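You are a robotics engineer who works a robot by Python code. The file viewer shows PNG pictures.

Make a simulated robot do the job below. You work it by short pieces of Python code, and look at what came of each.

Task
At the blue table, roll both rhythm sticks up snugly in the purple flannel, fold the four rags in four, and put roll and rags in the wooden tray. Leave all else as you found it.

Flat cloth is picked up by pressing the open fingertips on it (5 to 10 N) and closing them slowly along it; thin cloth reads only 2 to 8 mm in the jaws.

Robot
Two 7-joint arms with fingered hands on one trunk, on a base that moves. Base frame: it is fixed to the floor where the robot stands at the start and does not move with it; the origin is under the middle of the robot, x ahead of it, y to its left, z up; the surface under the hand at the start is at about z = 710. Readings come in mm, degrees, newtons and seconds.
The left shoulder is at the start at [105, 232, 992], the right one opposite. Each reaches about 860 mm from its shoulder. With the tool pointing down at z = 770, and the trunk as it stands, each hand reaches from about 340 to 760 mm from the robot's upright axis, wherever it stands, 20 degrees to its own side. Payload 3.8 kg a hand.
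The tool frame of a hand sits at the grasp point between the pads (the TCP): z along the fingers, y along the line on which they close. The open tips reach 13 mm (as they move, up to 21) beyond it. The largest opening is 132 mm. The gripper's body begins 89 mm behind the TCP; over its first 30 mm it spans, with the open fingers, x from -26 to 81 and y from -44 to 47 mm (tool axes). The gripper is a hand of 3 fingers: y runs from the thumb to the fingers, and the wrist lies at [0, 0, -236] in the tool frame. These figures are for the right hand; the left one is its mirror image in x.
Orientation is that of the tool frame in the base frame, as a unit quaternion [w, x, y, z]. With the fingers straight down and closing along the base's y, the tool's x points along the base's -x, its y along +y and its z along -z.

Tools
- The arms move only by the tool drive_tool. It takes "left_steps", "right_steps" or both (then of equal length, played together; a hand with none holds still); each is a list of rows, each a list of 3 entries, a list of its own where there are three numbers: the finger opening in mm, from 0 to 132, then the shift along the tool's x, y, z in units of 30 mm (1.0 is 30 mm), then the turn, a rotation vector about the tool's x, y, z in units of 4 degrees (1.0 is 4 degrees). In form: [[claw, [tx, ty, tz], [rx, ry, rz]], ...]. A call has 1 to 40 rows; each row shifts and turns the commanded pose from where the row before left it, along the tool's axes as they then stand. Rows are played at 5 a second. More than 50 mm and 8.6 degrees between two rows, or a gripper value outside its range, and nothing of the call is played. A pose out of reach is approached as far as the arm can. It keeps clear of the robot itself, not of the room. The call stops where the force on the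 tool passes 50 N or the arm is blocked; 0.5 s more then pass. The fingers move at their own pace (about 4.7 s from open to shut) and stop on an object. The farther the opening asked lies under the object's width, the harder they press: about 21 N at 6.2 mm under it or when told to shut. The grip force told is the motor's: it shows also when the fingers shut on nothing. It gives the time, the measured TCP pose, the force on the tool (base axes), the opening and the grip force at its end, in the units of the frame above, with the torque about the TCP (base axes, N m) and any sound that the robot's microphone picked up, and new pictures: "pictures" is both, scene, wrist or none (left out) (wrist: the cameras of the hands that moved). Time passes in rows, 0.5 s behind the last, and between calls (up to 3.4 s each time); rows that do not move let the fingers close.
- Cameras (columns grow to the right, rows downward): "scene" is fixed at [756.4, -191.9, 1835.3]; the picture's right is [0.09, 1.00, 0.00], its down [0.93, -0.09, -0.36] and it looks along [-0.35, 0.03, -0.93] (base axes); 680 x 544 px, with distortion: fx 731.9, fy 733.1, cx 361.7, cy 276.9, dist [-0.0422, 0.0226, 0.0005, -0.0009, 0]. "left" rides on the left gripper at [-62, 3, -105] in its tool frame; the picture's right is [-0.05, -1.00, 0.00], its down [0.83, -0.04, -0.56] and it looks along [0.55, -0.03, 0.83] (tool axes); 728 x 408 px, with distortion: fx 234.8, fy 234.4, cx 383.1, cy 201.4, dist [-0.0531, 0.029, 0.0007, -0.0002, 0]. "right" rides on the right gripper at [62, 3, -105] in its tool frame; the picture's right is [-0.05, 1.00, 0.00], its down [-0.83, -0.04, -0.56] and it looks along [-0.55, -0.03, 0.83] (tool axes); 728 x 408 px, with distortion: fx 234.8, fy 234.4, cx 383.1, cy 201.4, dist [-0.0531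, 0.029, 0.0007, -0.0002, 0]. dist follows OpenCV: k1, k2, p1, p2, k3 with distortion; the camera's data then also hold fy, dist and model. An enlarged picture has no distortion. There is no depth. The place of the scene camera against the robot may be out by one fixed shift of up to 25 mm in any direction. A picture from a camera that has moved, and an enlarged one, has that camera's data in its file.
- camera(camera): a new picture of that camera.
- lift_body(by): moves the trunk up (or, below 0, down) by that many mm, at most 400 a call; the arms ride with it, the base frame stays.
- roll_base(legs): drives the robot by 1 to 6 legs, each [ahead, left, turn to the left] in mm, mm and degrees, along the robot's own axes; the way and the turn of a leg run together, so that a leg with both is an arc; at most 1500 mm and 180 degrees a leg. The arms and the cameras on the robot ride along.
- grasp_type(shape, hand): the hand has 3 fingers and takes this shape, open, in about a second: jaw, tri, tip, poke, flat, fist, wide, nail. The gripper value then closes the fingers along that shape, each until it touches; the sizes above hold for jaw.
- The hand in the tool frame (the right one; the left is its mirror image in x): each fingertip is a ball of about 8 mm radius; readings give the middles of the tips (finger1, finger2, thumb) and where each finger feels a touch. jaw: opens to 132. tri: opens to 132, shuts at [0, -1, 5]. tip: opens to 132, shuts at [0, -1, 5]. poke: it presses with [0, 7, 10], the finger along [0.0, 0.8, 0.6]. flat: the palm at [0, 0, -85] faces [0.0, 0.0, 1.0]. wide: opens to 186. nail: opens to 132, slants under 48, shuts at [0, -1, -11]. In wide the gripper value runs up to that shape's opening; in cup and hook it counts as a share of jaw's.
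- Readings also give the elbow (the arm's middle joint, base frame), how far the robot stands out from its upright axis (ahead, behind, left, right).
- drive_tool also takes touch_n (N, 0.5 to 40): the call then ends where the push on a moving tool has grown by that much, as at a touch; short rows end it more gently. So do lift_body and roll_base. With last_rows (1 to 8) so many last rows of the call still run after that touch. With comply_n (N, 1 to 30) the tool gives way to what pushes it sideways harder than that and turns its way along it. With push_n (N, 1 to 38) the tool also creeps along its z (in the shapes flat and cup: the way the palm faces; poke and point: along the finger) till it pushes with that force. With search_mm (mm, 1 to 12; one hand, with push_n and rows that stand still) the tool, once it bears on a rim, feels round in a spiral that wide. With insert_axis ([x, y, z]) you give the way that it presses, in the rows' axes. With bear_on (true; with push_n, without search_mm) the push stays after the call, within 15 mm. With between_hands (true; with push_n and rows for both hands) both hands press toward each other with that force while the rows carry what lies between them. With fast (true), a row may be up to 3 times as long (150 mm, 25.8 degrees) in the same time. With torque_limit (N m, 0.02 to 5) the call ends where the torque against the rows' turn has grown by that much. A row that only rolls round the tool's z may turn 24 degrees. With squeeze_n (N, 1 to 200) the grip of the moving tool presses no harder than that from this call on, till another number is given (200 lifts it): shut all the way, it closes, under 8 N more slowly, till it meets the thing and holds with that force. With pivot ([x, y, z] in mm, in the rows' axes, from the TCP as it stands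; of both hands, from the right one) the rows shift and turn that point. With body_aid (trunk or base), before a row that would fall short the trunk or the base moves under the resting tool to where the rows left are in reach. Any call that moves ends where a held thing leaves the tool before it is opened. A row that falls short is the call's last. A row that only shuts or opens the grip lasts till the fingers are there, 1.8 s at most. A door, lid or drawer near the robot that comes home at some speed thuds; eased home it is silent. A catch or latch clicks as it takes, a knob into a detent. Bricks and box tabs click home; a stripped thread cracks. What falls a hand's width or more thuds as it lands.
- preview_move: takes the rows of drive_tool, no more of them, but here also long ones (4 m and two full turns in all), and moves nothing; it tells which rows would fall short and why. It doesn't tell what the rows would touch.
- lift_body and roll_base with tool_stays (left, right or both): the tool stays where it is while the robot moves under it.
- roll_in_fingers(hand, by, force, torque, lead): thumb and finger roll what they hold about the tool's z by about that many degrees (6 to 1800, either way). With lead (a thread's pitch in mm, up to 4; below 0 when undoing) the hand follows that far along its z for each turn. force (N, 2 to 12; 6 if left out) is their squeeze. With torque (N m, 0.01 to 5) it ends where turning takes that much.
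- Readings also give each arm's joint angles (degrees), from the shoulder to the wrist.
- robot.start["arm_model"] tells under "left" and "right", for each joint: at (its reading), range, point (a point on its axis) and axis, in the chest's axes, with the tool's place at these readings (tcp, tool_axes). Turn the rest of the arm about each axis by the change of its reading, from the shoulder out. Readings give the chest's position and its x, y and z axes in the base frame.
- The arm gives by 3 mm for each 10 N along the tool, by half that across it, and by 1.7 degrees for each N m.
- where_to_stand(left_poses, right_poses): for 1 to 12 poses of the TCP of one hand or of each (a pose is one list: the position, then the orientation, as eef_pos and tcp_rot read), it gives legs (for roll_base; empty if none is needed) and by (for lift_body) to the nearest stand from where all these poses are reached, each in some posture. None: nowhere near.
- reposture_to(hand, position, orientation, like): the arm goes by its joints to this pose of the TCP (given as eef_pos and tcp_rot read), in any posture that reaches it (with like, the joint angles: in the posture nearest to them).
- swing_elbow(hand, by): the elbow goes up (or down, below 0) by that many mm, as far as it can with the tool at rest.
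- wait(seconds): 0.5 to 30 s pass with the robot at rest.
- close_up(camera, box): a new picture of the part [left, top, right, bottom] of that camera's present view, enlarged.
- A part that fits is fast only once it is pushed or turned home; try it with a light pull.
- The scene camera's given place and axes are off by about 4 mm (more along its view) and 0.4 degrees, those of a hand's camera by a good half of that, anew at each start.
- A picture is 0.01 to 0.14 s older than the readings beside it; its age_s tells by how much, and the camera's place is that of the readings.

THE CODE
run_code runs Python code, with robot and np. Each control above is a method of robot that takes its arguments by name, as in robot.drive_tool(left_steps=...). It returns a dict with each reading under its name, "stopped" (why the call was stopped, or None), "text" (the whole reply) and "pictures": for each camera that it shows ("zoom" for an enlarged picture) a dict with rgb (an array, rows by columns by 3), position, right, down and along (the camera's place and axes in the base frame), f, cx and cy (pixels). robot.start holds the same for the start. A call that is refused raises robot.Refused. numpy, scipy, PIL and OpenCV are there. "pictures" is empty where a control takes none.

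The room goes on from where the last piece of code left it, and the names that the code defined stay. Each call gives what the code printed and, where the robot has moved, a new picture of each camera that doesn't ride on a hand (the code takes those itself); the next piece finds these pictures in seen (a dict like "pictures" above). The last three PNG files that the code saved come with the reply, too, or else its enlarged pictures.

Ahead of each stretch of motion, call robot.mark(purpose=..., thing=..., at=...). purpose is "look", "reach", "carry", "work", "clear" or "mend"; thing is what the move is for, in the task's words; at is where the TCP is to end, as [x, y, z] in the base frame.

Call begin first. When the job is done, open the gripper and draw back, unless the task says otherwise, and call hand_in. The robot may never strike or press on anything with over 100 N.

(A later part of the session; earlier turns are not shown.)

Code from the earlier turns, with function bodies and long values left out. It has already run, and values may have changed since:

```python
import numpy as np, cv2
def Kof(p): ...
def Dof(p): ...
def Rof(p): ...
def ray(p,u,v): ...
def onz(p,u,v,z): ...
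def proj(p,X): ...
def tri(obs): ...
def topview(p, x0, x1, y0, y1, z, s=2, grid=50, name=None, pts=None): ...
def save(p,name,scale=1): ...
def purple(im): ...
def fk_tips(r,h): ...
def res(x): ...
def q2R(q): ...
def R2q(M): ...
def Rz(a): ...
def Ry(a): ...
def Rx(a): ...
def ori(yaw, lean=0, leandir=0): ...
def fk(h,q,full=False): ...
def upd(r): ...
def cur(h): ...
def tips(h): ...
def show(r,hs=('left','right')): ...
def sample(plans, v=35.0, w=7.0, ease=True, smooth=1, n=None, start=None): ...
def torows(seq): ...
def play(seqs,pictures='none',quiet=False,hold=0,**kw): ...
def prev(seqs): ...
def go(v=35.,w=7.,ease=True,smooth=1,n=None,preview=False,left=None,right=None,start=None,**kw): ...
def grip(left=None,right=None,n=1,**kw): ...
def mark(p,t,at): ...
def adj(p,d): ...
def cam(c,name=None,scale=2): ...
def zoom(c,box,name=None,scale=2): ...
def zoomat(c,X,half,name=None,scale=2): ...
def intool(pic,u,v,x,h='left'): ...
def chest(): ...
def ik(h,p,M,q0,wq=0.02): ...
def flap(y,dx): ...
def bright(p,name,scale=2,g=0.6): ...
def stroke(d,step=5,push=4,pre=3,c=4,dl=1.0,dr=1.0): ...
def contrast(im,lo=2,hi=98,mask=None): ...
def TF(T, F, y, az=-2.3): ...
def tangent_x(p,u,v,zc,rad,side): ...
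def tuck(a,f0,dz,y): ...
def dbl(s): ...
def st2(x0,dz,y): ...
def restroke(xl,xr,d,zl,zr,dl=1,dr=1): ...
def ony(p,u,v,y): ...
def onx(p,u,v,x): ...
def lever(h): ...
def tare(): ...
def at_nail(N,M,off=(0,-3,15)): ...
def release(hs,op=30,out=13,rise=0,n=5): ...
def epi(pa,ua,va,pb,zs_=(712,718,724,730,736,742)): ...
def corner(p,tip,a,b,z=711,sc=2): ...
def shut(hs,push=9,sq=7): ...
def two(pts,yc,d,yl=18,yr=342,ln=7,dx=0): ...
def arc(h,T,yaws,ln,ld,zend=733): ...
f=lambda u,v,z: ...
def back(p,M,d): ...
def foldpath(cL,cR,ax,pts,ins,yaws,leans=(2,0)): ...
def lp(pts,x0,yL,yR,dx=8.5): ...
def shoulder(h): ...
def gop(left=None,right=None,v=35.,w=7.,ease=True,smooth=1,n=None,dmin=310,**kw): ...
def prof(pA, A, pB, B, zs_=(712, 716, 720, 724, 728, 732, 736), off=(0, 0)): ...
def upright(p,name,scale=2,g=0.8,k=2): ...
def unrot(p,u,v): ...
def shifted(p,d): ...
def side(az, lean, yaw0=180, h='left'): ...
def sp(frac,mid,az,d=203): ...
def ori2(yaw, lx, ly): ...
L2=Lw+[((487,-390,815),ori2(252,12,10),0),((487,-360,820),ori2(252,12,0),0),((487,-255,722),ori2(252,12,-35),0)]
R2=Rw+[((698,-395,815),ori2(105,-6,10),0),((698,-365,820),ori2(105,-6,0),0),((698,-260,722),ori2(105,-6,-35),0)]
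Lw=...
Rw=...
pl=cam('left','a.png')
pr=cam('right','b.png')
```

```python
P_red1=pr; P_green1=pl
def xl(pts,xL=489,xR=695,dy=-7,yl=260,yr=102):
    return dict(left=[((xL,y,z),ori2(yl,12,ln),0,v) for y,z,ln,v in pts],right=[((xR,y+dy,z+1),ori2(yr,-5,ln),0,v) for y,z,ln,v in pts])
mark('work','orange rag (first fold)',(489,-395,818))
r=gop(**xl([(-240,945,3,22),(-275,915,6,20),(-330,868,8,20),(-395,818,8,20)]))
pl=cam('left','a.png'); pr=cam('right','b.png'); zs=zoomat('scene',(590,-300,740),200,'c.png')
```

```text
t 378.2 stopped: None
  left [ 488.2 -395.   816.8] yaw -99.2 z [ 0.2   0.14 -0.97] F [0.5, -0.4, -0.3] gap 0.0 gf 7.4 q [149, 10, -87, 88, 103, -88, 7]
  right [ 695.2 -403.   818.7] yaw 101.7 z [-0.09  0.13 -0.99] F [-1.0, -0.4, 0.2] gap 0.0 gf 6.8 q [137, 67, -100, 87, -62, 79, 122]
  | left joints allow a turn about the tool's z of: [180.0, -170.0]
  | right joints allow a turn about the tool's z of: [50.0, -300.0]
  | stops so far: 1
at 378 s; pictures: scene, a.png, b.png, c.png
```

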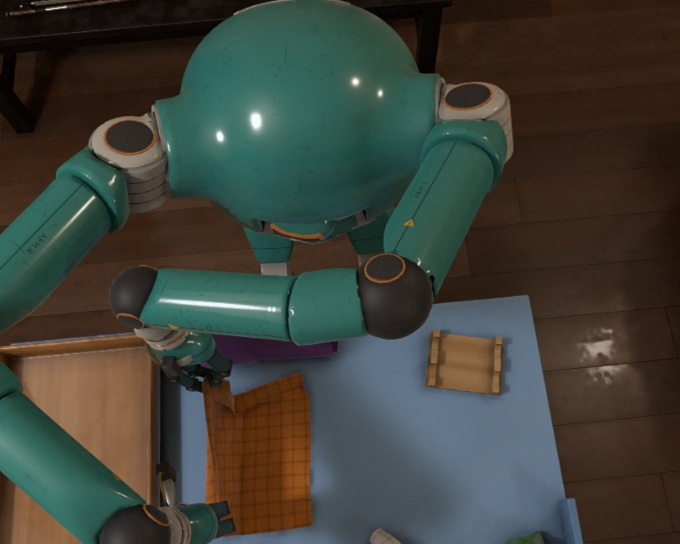

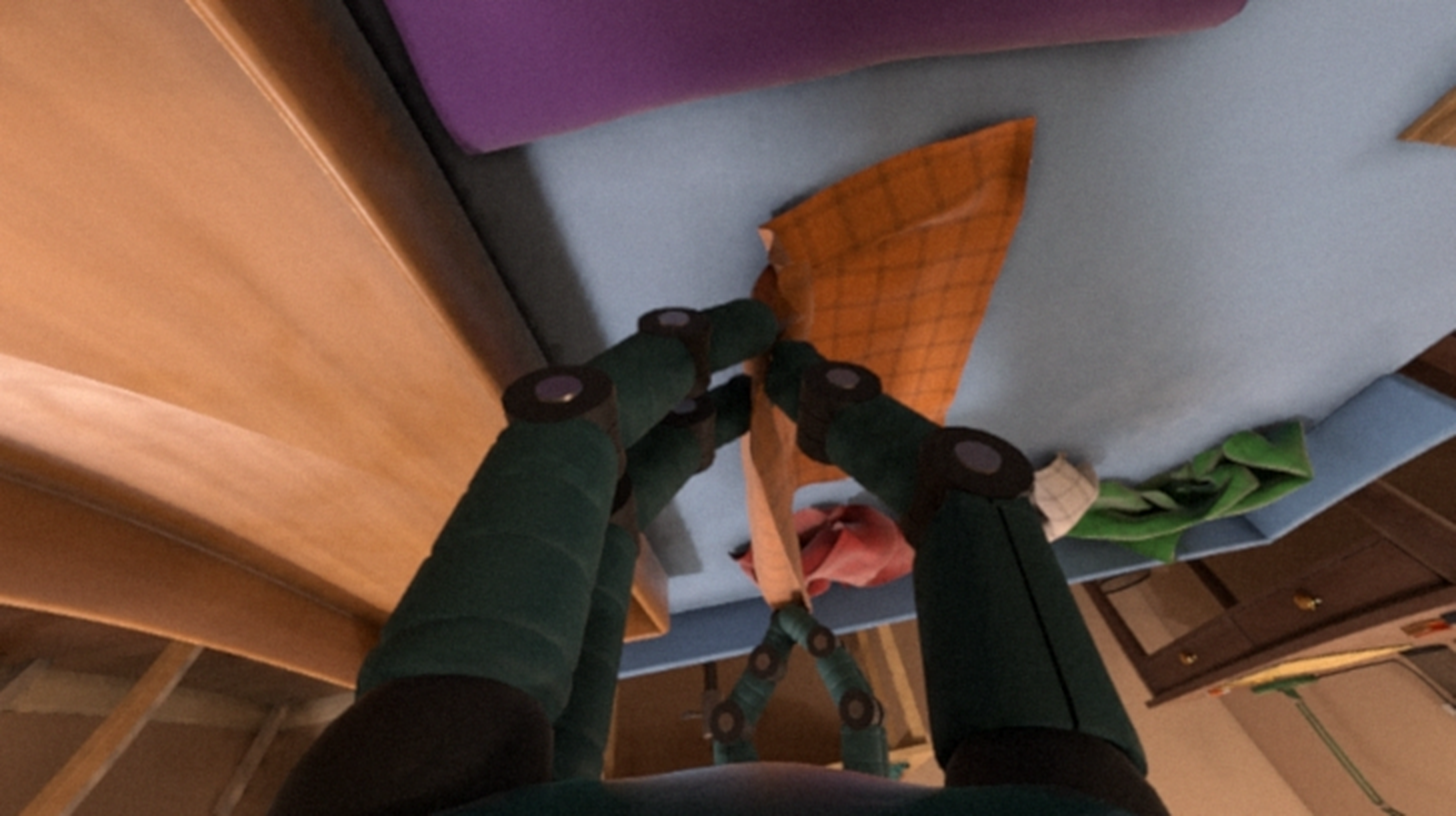

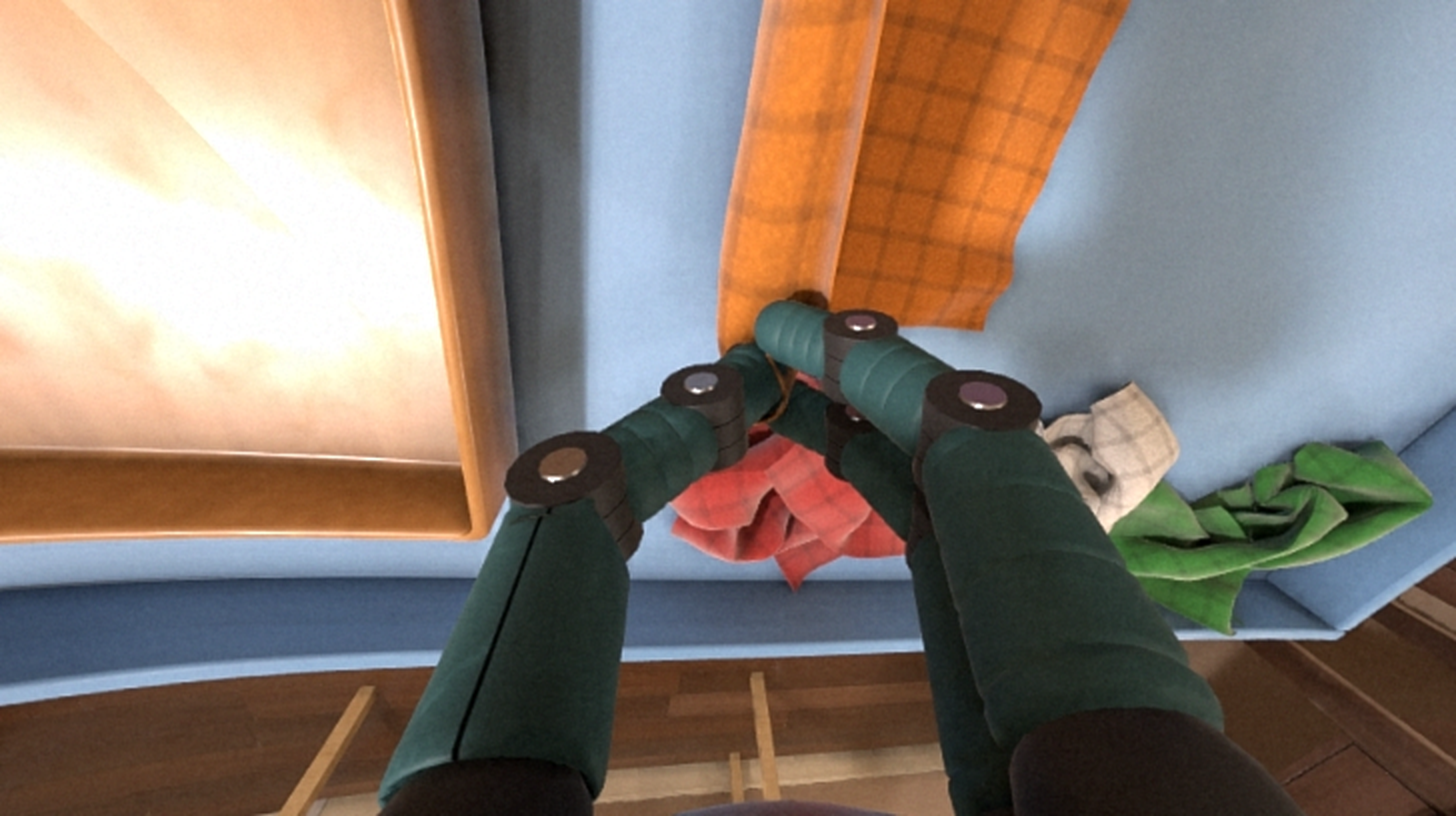

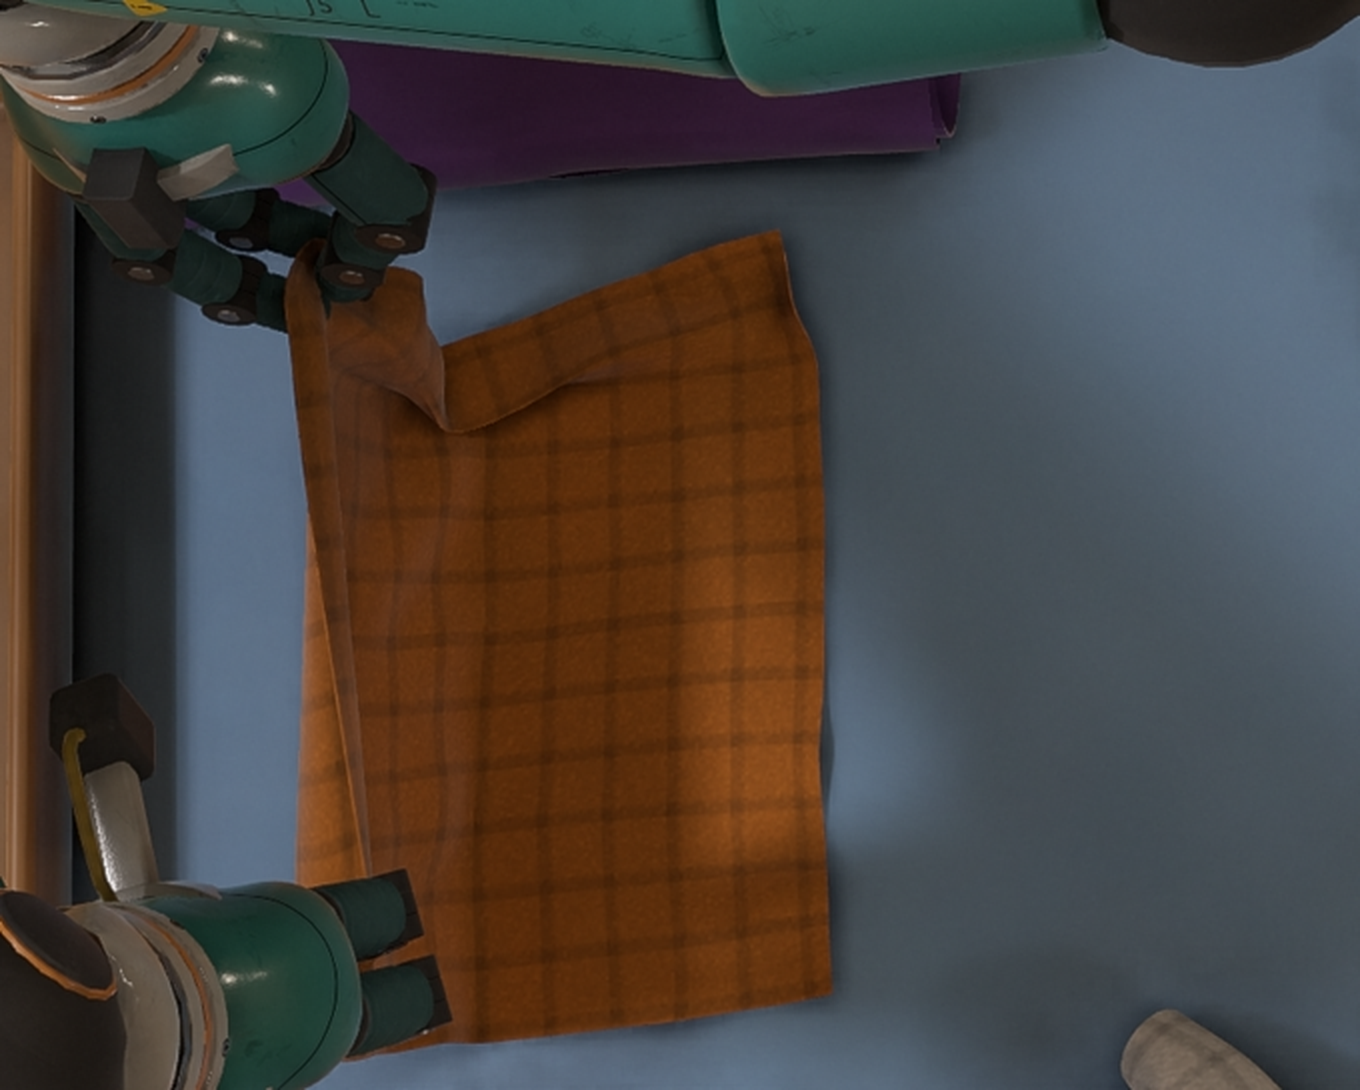

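```python
for uv in [(780,232),(832,993),(825,600),(440,347),(480,1040),(487,700)]:
    print(uv,onz(zs,uv[0]/2,uv[1]/2,710).round(1))
print('L', onz(pl,1035/2,120/2,710).round(1),'R',onz(pr,983/2,330/2,711).round(1))
z2=zoomat('scene',(510,-340,730),75,None); bright(z2,'c.png',2,0.6)
z3=zoomat('left',(510,-330,730),90,None); bright(z3,'a.png',2,0.7)
print(tips('left').round(1),tips('right').round(1))
```

```text
(780, 232) [ 469.  -265.6  710. ]
(832, 993) [ 697.9 -267.2  710. ]
(825, 600) [ 584.5 -260.4  710. ]
(440, 347) [ 494.5 -374.   710. ]
(480, 1040) [ 700.2 -370.7  710. ]
(487, 700) [ 603.5 -364.3  710. ]
L [ 472.  -262.8  710. ] R [ 709.2 -267.1  711. ]
[[ 476.2 -398.5  806.6]
 [ 500.4 -401.7  811.5]
 [ 490.4 -388.1  813.1]] [[ 681.9 -401.   812.2]
 [ 705.2 -395.2  812.9]
 [ 695.8 -406.5  813. ]]
at 378 s; pictures: c.png, a.png
```

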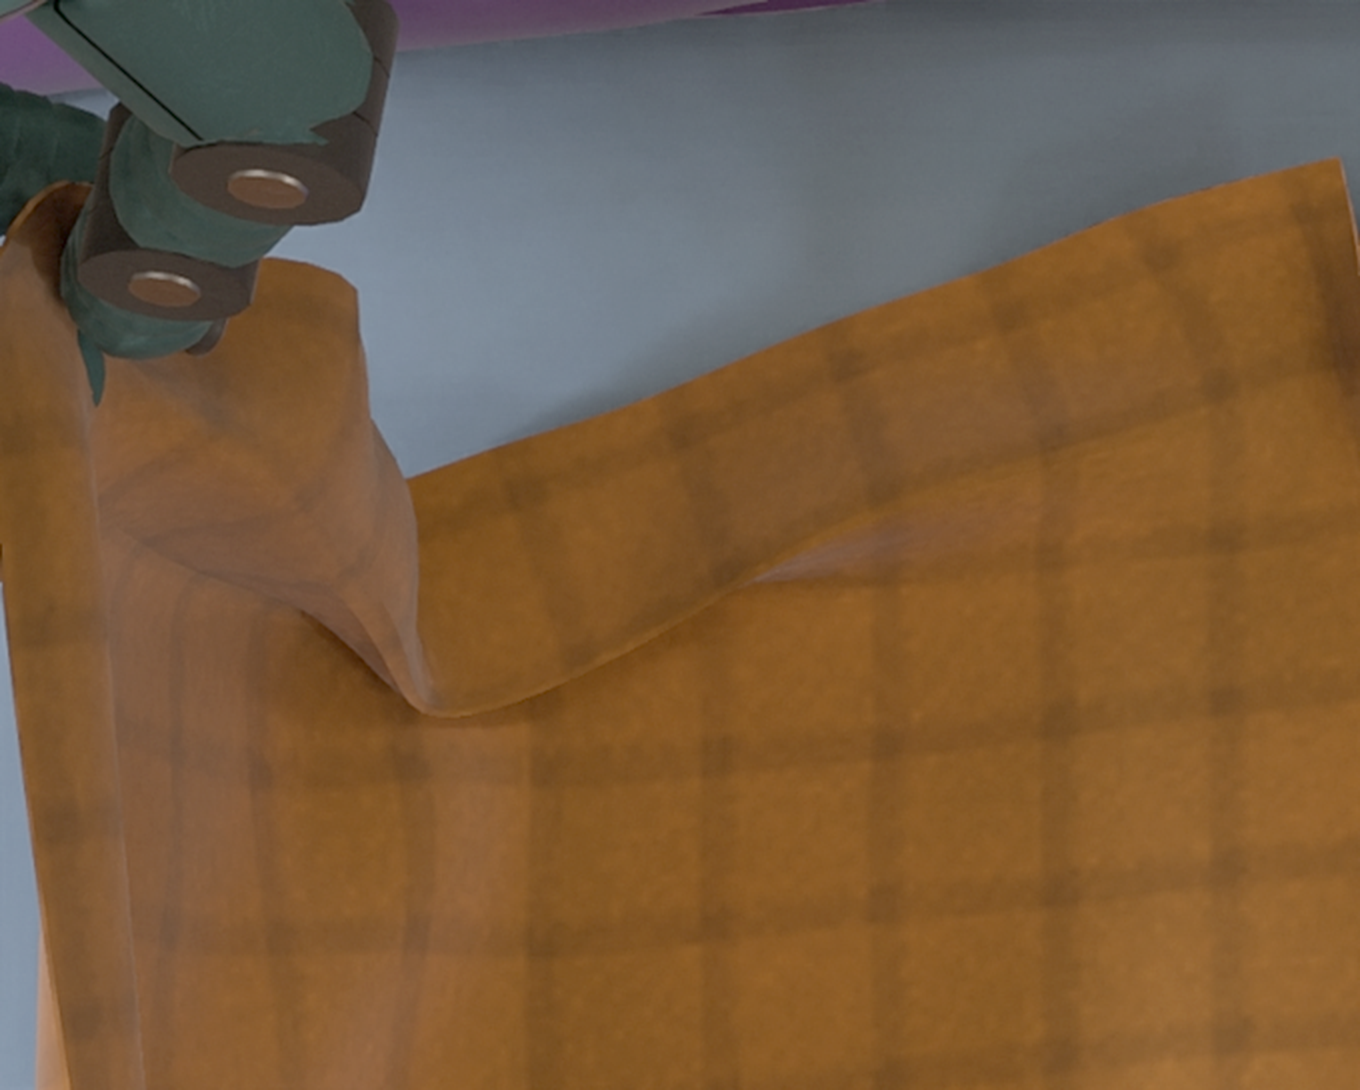

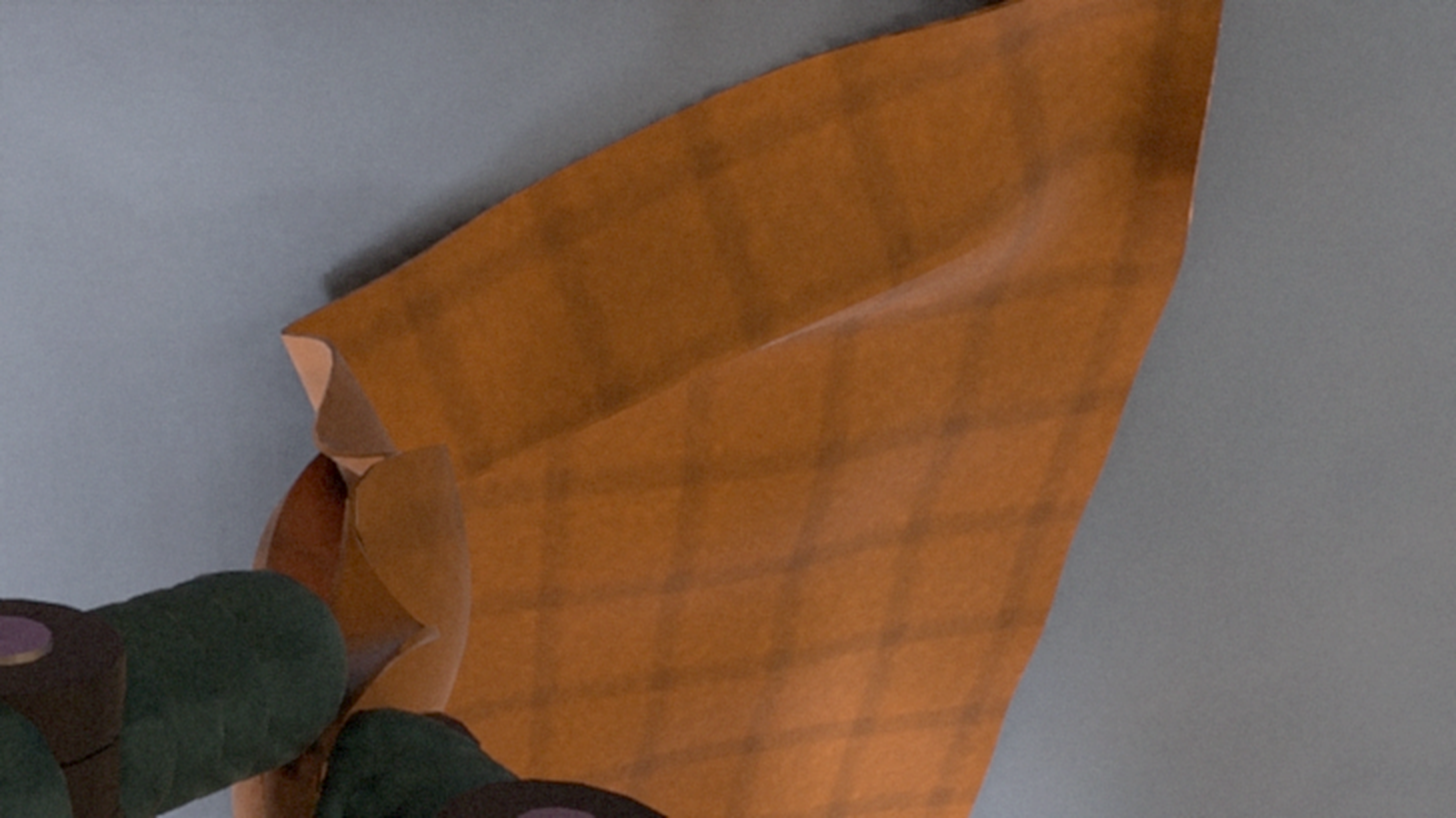

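```python
mark('work','orange rag (first fold)',(486,-281,733))
r=gop(**xl([(-368,816,-2,18),(-335,790,-14,18),(-305,760,-25,16),(-281,734,-30,12)],xL=486,xR=693,dy=-4,yl=262,yr=100))
pl=cam('left','a.png'); pr=cam('right','b.png'); zs=zoomat('scene',(590,-300,740),200,'c.png')
print(tips('left').round(1),tips('right').round(1))
```

```text
t 380.9 stopped: None
  left [ 487.  -280.4  734.3] yaw -102.2 z [ 0.19 -0.49 -0.85] F [0.9, -0.5, -0.1] gap 0.0 gf 6.8 q [126, 50, -94, 137, 56, -53, 30]
  right [ 693.4 -283.9  736. ] yaw 102.4 z [-0.08 -0.49 -0.87] F [-1.0, -0.4, 0.1] gap 0.0 gf 7.4 q [136, 23, -112, 61, -71, 95, 140]
  | left joints allow a turn about the tool's z of: [280.0, -190.0]
  | right joints allow a turn about the tool's z of: [30.0, -310.0]
  | stops so far: 1
  err right [0.4 1.1 1. ] 0.4
[[ 475.4 -287.1  726.8]
 [ 498.9 -289.4  734.1]
 [ 489.3 -277.3  727.2]] [[ 680.1 -286.1  729.4]
 [ 703.4 -281.2  727. ]
 [ 694.5 -289.8  733. ]]
at 381 s; pictures: scene, a.png, b.png, c.png
```

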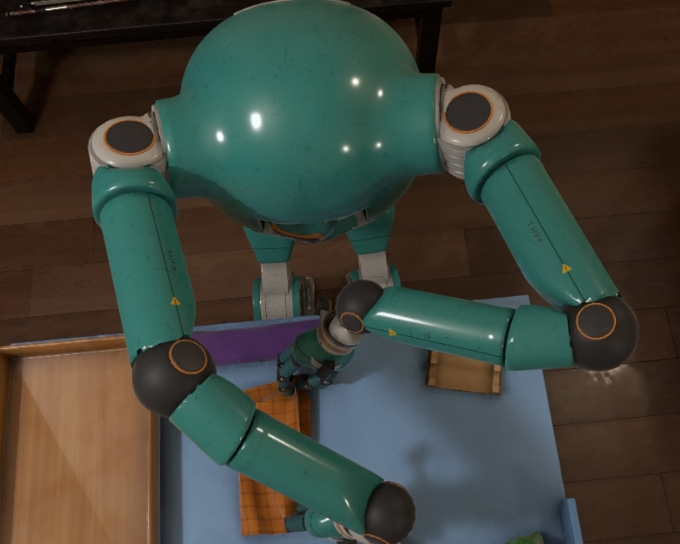

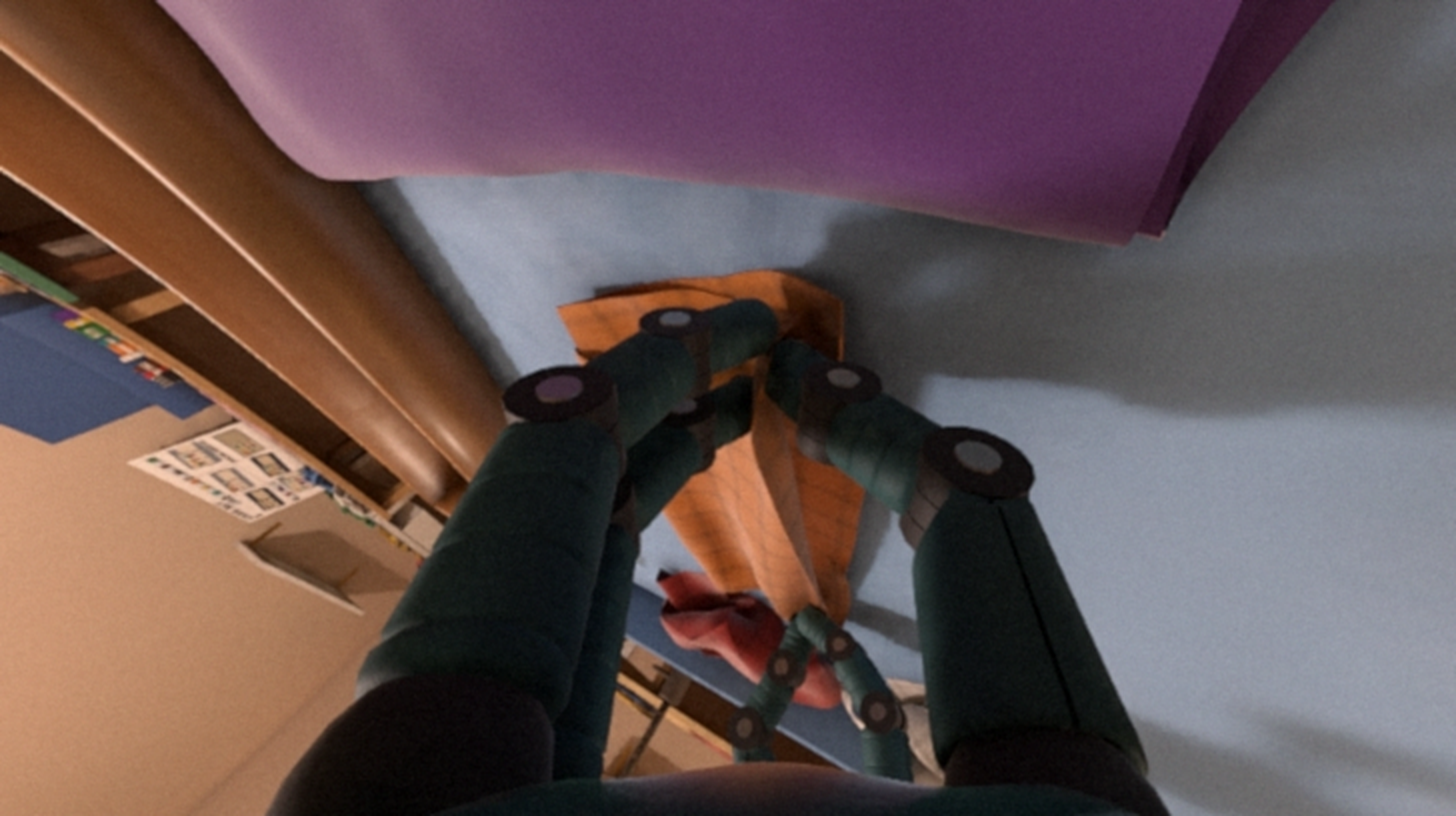

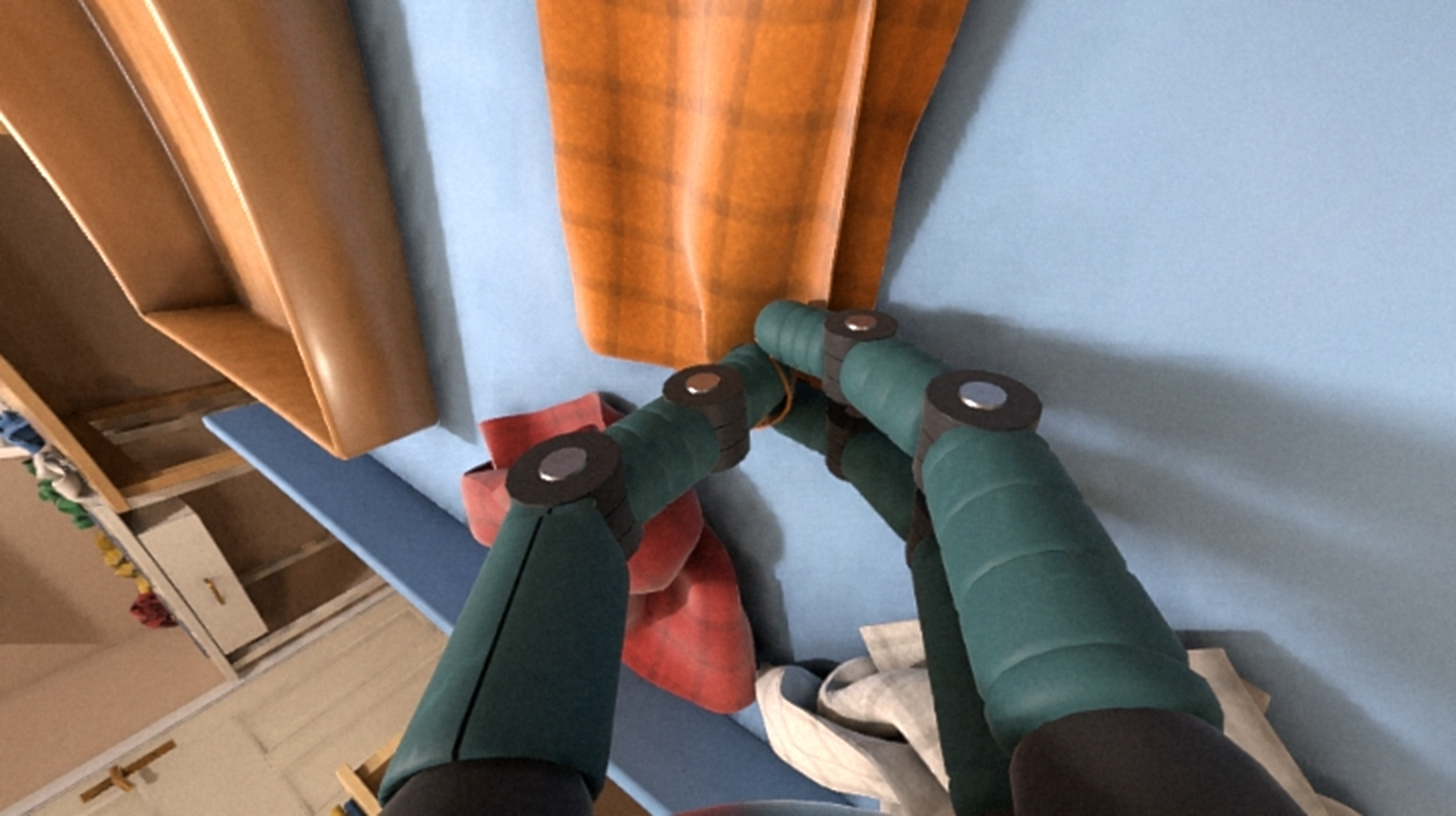

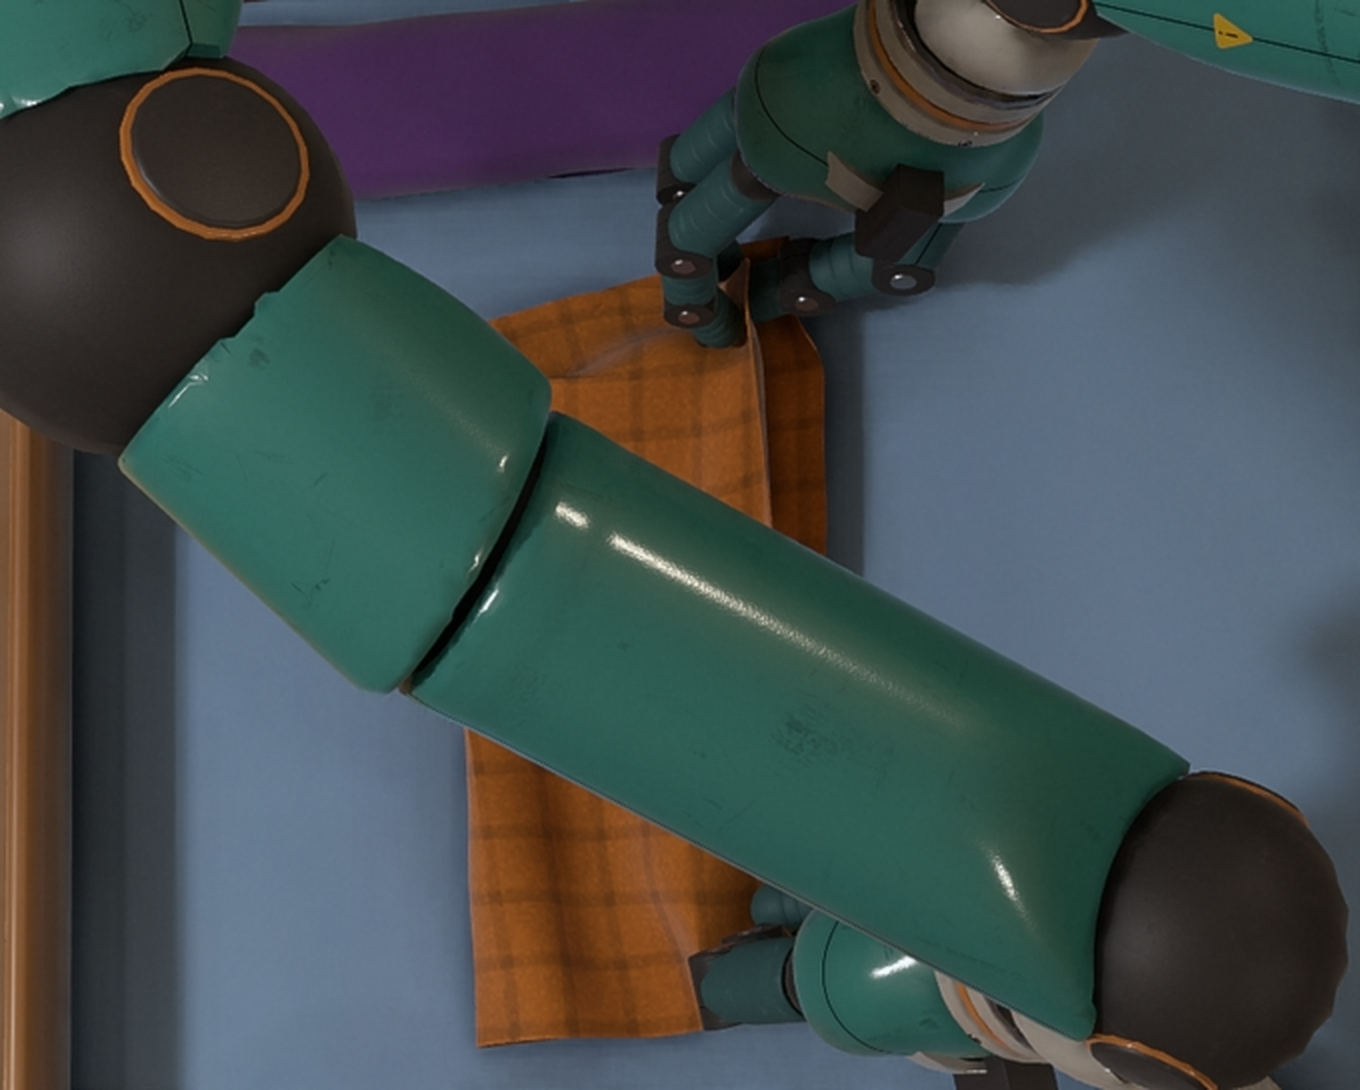

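```python
z2=zoomat('scene',(670,-325,715),75,None); bright(z2,'c.png',2,0.6)
z3=zoomat('right',(690,-335,715),75,None); bright(z3,'b.png',2,0.9)
z4=zoomat('left',(490,-330,715),75,None); bright(z4,'a.png',2,0.7)
```

```text
at 381 s; pictures: c.png, b.png, a.png
```

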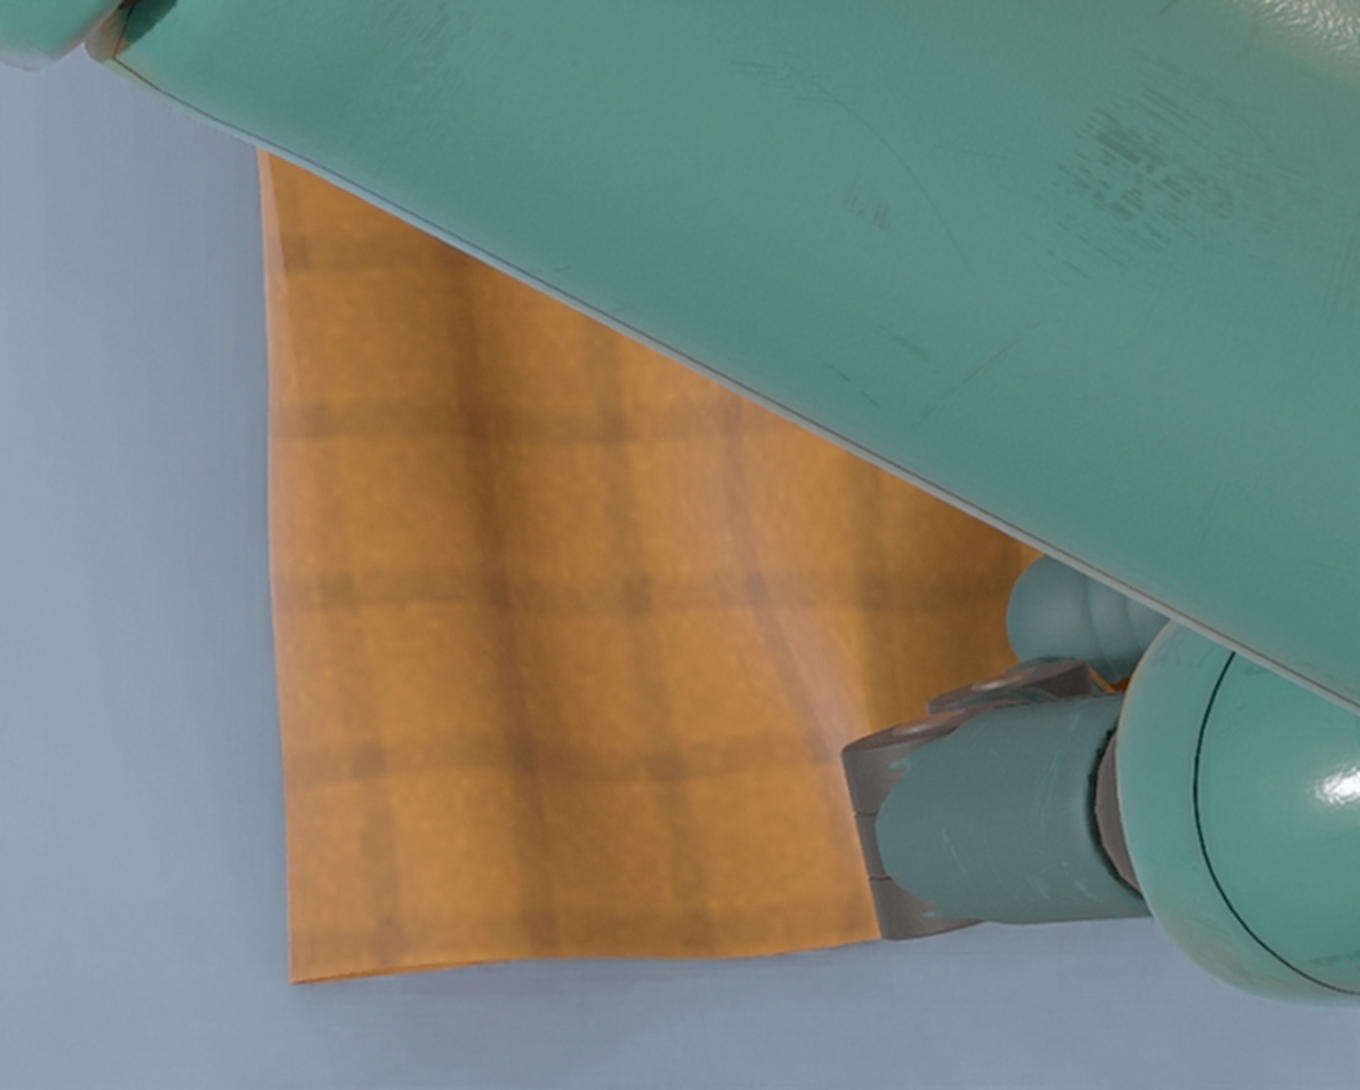

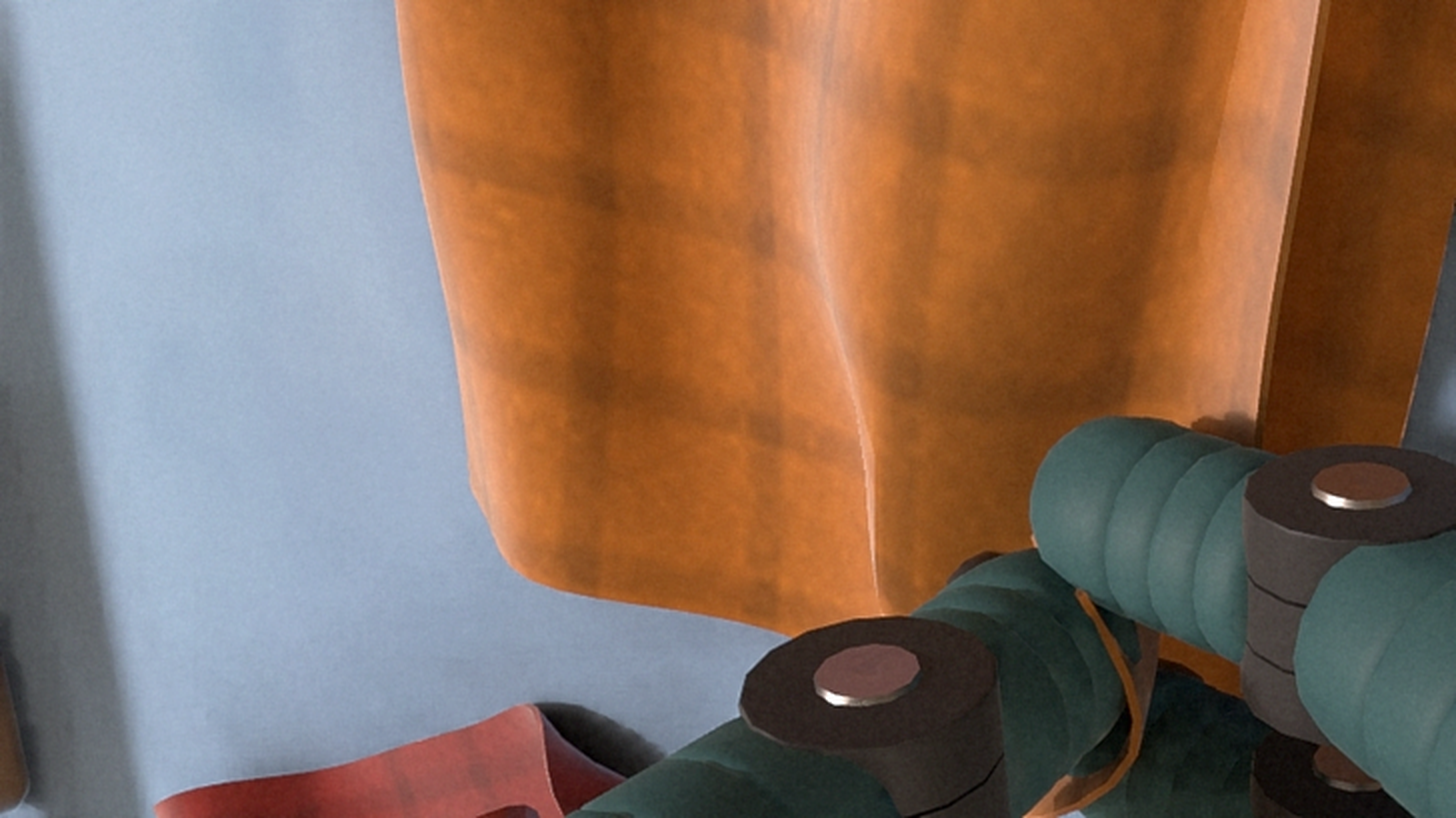

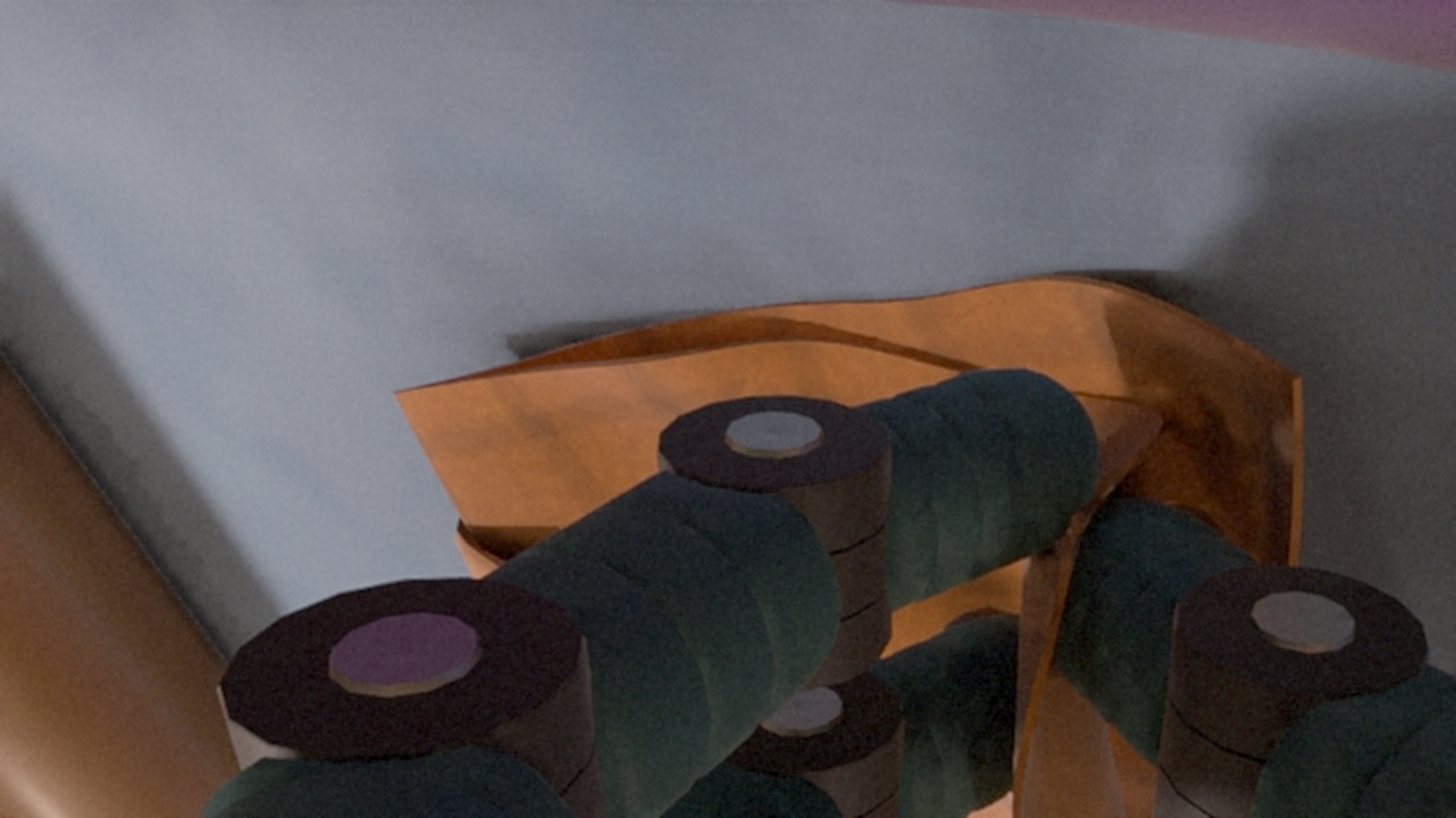

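```python
mark('clear','orange rag (let go after first fold)',(540,-225,815))
L=[((486,-274,734),ori2(262,12,-31),0,8),((486,-270,737),ori2(262,12,-31),22,3),((486,-248,742),ori2(262,12,-30),22,14),((490,-232,770),ori2(255,10,-22),22,22),((540,-225,825),ori2(215,4,-10),40,30)]
R=[((693,-275,736),ori2(100,-5,-31),0,8),((693,-271,739),ori2(100,-5,-31),22,3),((693,-249,744),ori2(100,-5,-30),22,14),((690,-245,772),ori2(106,-5,-20),22,22),((665,-335,825),ori2(145,-2,2),40,30)]
r=gop(left=L,right=R,w=8)
pl=cam('left','a.png'); pr=cam('right','b.png'); zs=zoomat('scene',(590,-300,740),200,'c.png')
```

```text
NOT PLAYED: wrist near shoulder left [318. 315. 312. 309. 305. 299. 305. 317. 330. 346. 361. 376. 390. 398.]
Traceback (most recent call last):
  File "code182", line 5, in <module>
    r=gop(left=L,right=R,w=8)
  File "code136", line 9, in gop
    if d[1:].min()<min(dmin,d[0]-0.5): print('NOT PLAYED: wrist near shoulder',h,d.round()); raise SystemExit
                                                                                             ^^^^^^^^^^^^^^^^
SystemExit
at 381 s; pictures: none, as the robot has not moved
```

```python
L=[((486,-274,734),ori2(262,11,-30),0,8),((486,-270,737),ori2(262,10,-30),22,3),((486,-248,742),ori2(262,7,-27),22,14),((490,-232,770),ori2(255,4,-19),22,22),((540,-225,825),ori2(215,2,-10),40,30)]
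R=[((693,-275,736),ori2(100,-5,-30),0,8),((693,-271,739),ori2(100,-5,-30),22,3),((693,-249,744),ori2(100,-5,-27),22,14),((690,-245,772),ori2(106,-5,-18),22,22),((665,-335,825),ori2(145,-2,2),40,30)]
r=gop(left=L,right=R,w=8)
pl=cam('left','a.png'); pr=cam('right','b.png'); zs=zoomat('scene',(590,-300,740),200,'c.png')
```

```text
t 384.1 stopped: None
  left [ 539.5 -224.6  825.6] yaw -145.4 z [ 0.04 -0.18 -0.98] F [-0.3, -0.8, -0.4] gap 40.1 gf 0.1 q [141, 54, -90, 119, 106, -68, -53]
  right [ 665.  -334.9  824.6] yaw 145.1 z [-0.04  0.03 -1.  ] F [0.0, -0.7, 0.3] gap 38.8 gf 0.1 q [138, 60, -95, 94, -68, 81, 95]
  | left joints allow a turn about the tool's z of: [120.0, -240.0]
  | right joints allow a turn about the tool's z of: [80.0, -270.0]
  | stops so far: 1
at 384 s; pictures: scene, a.png, b.png, c.png
```

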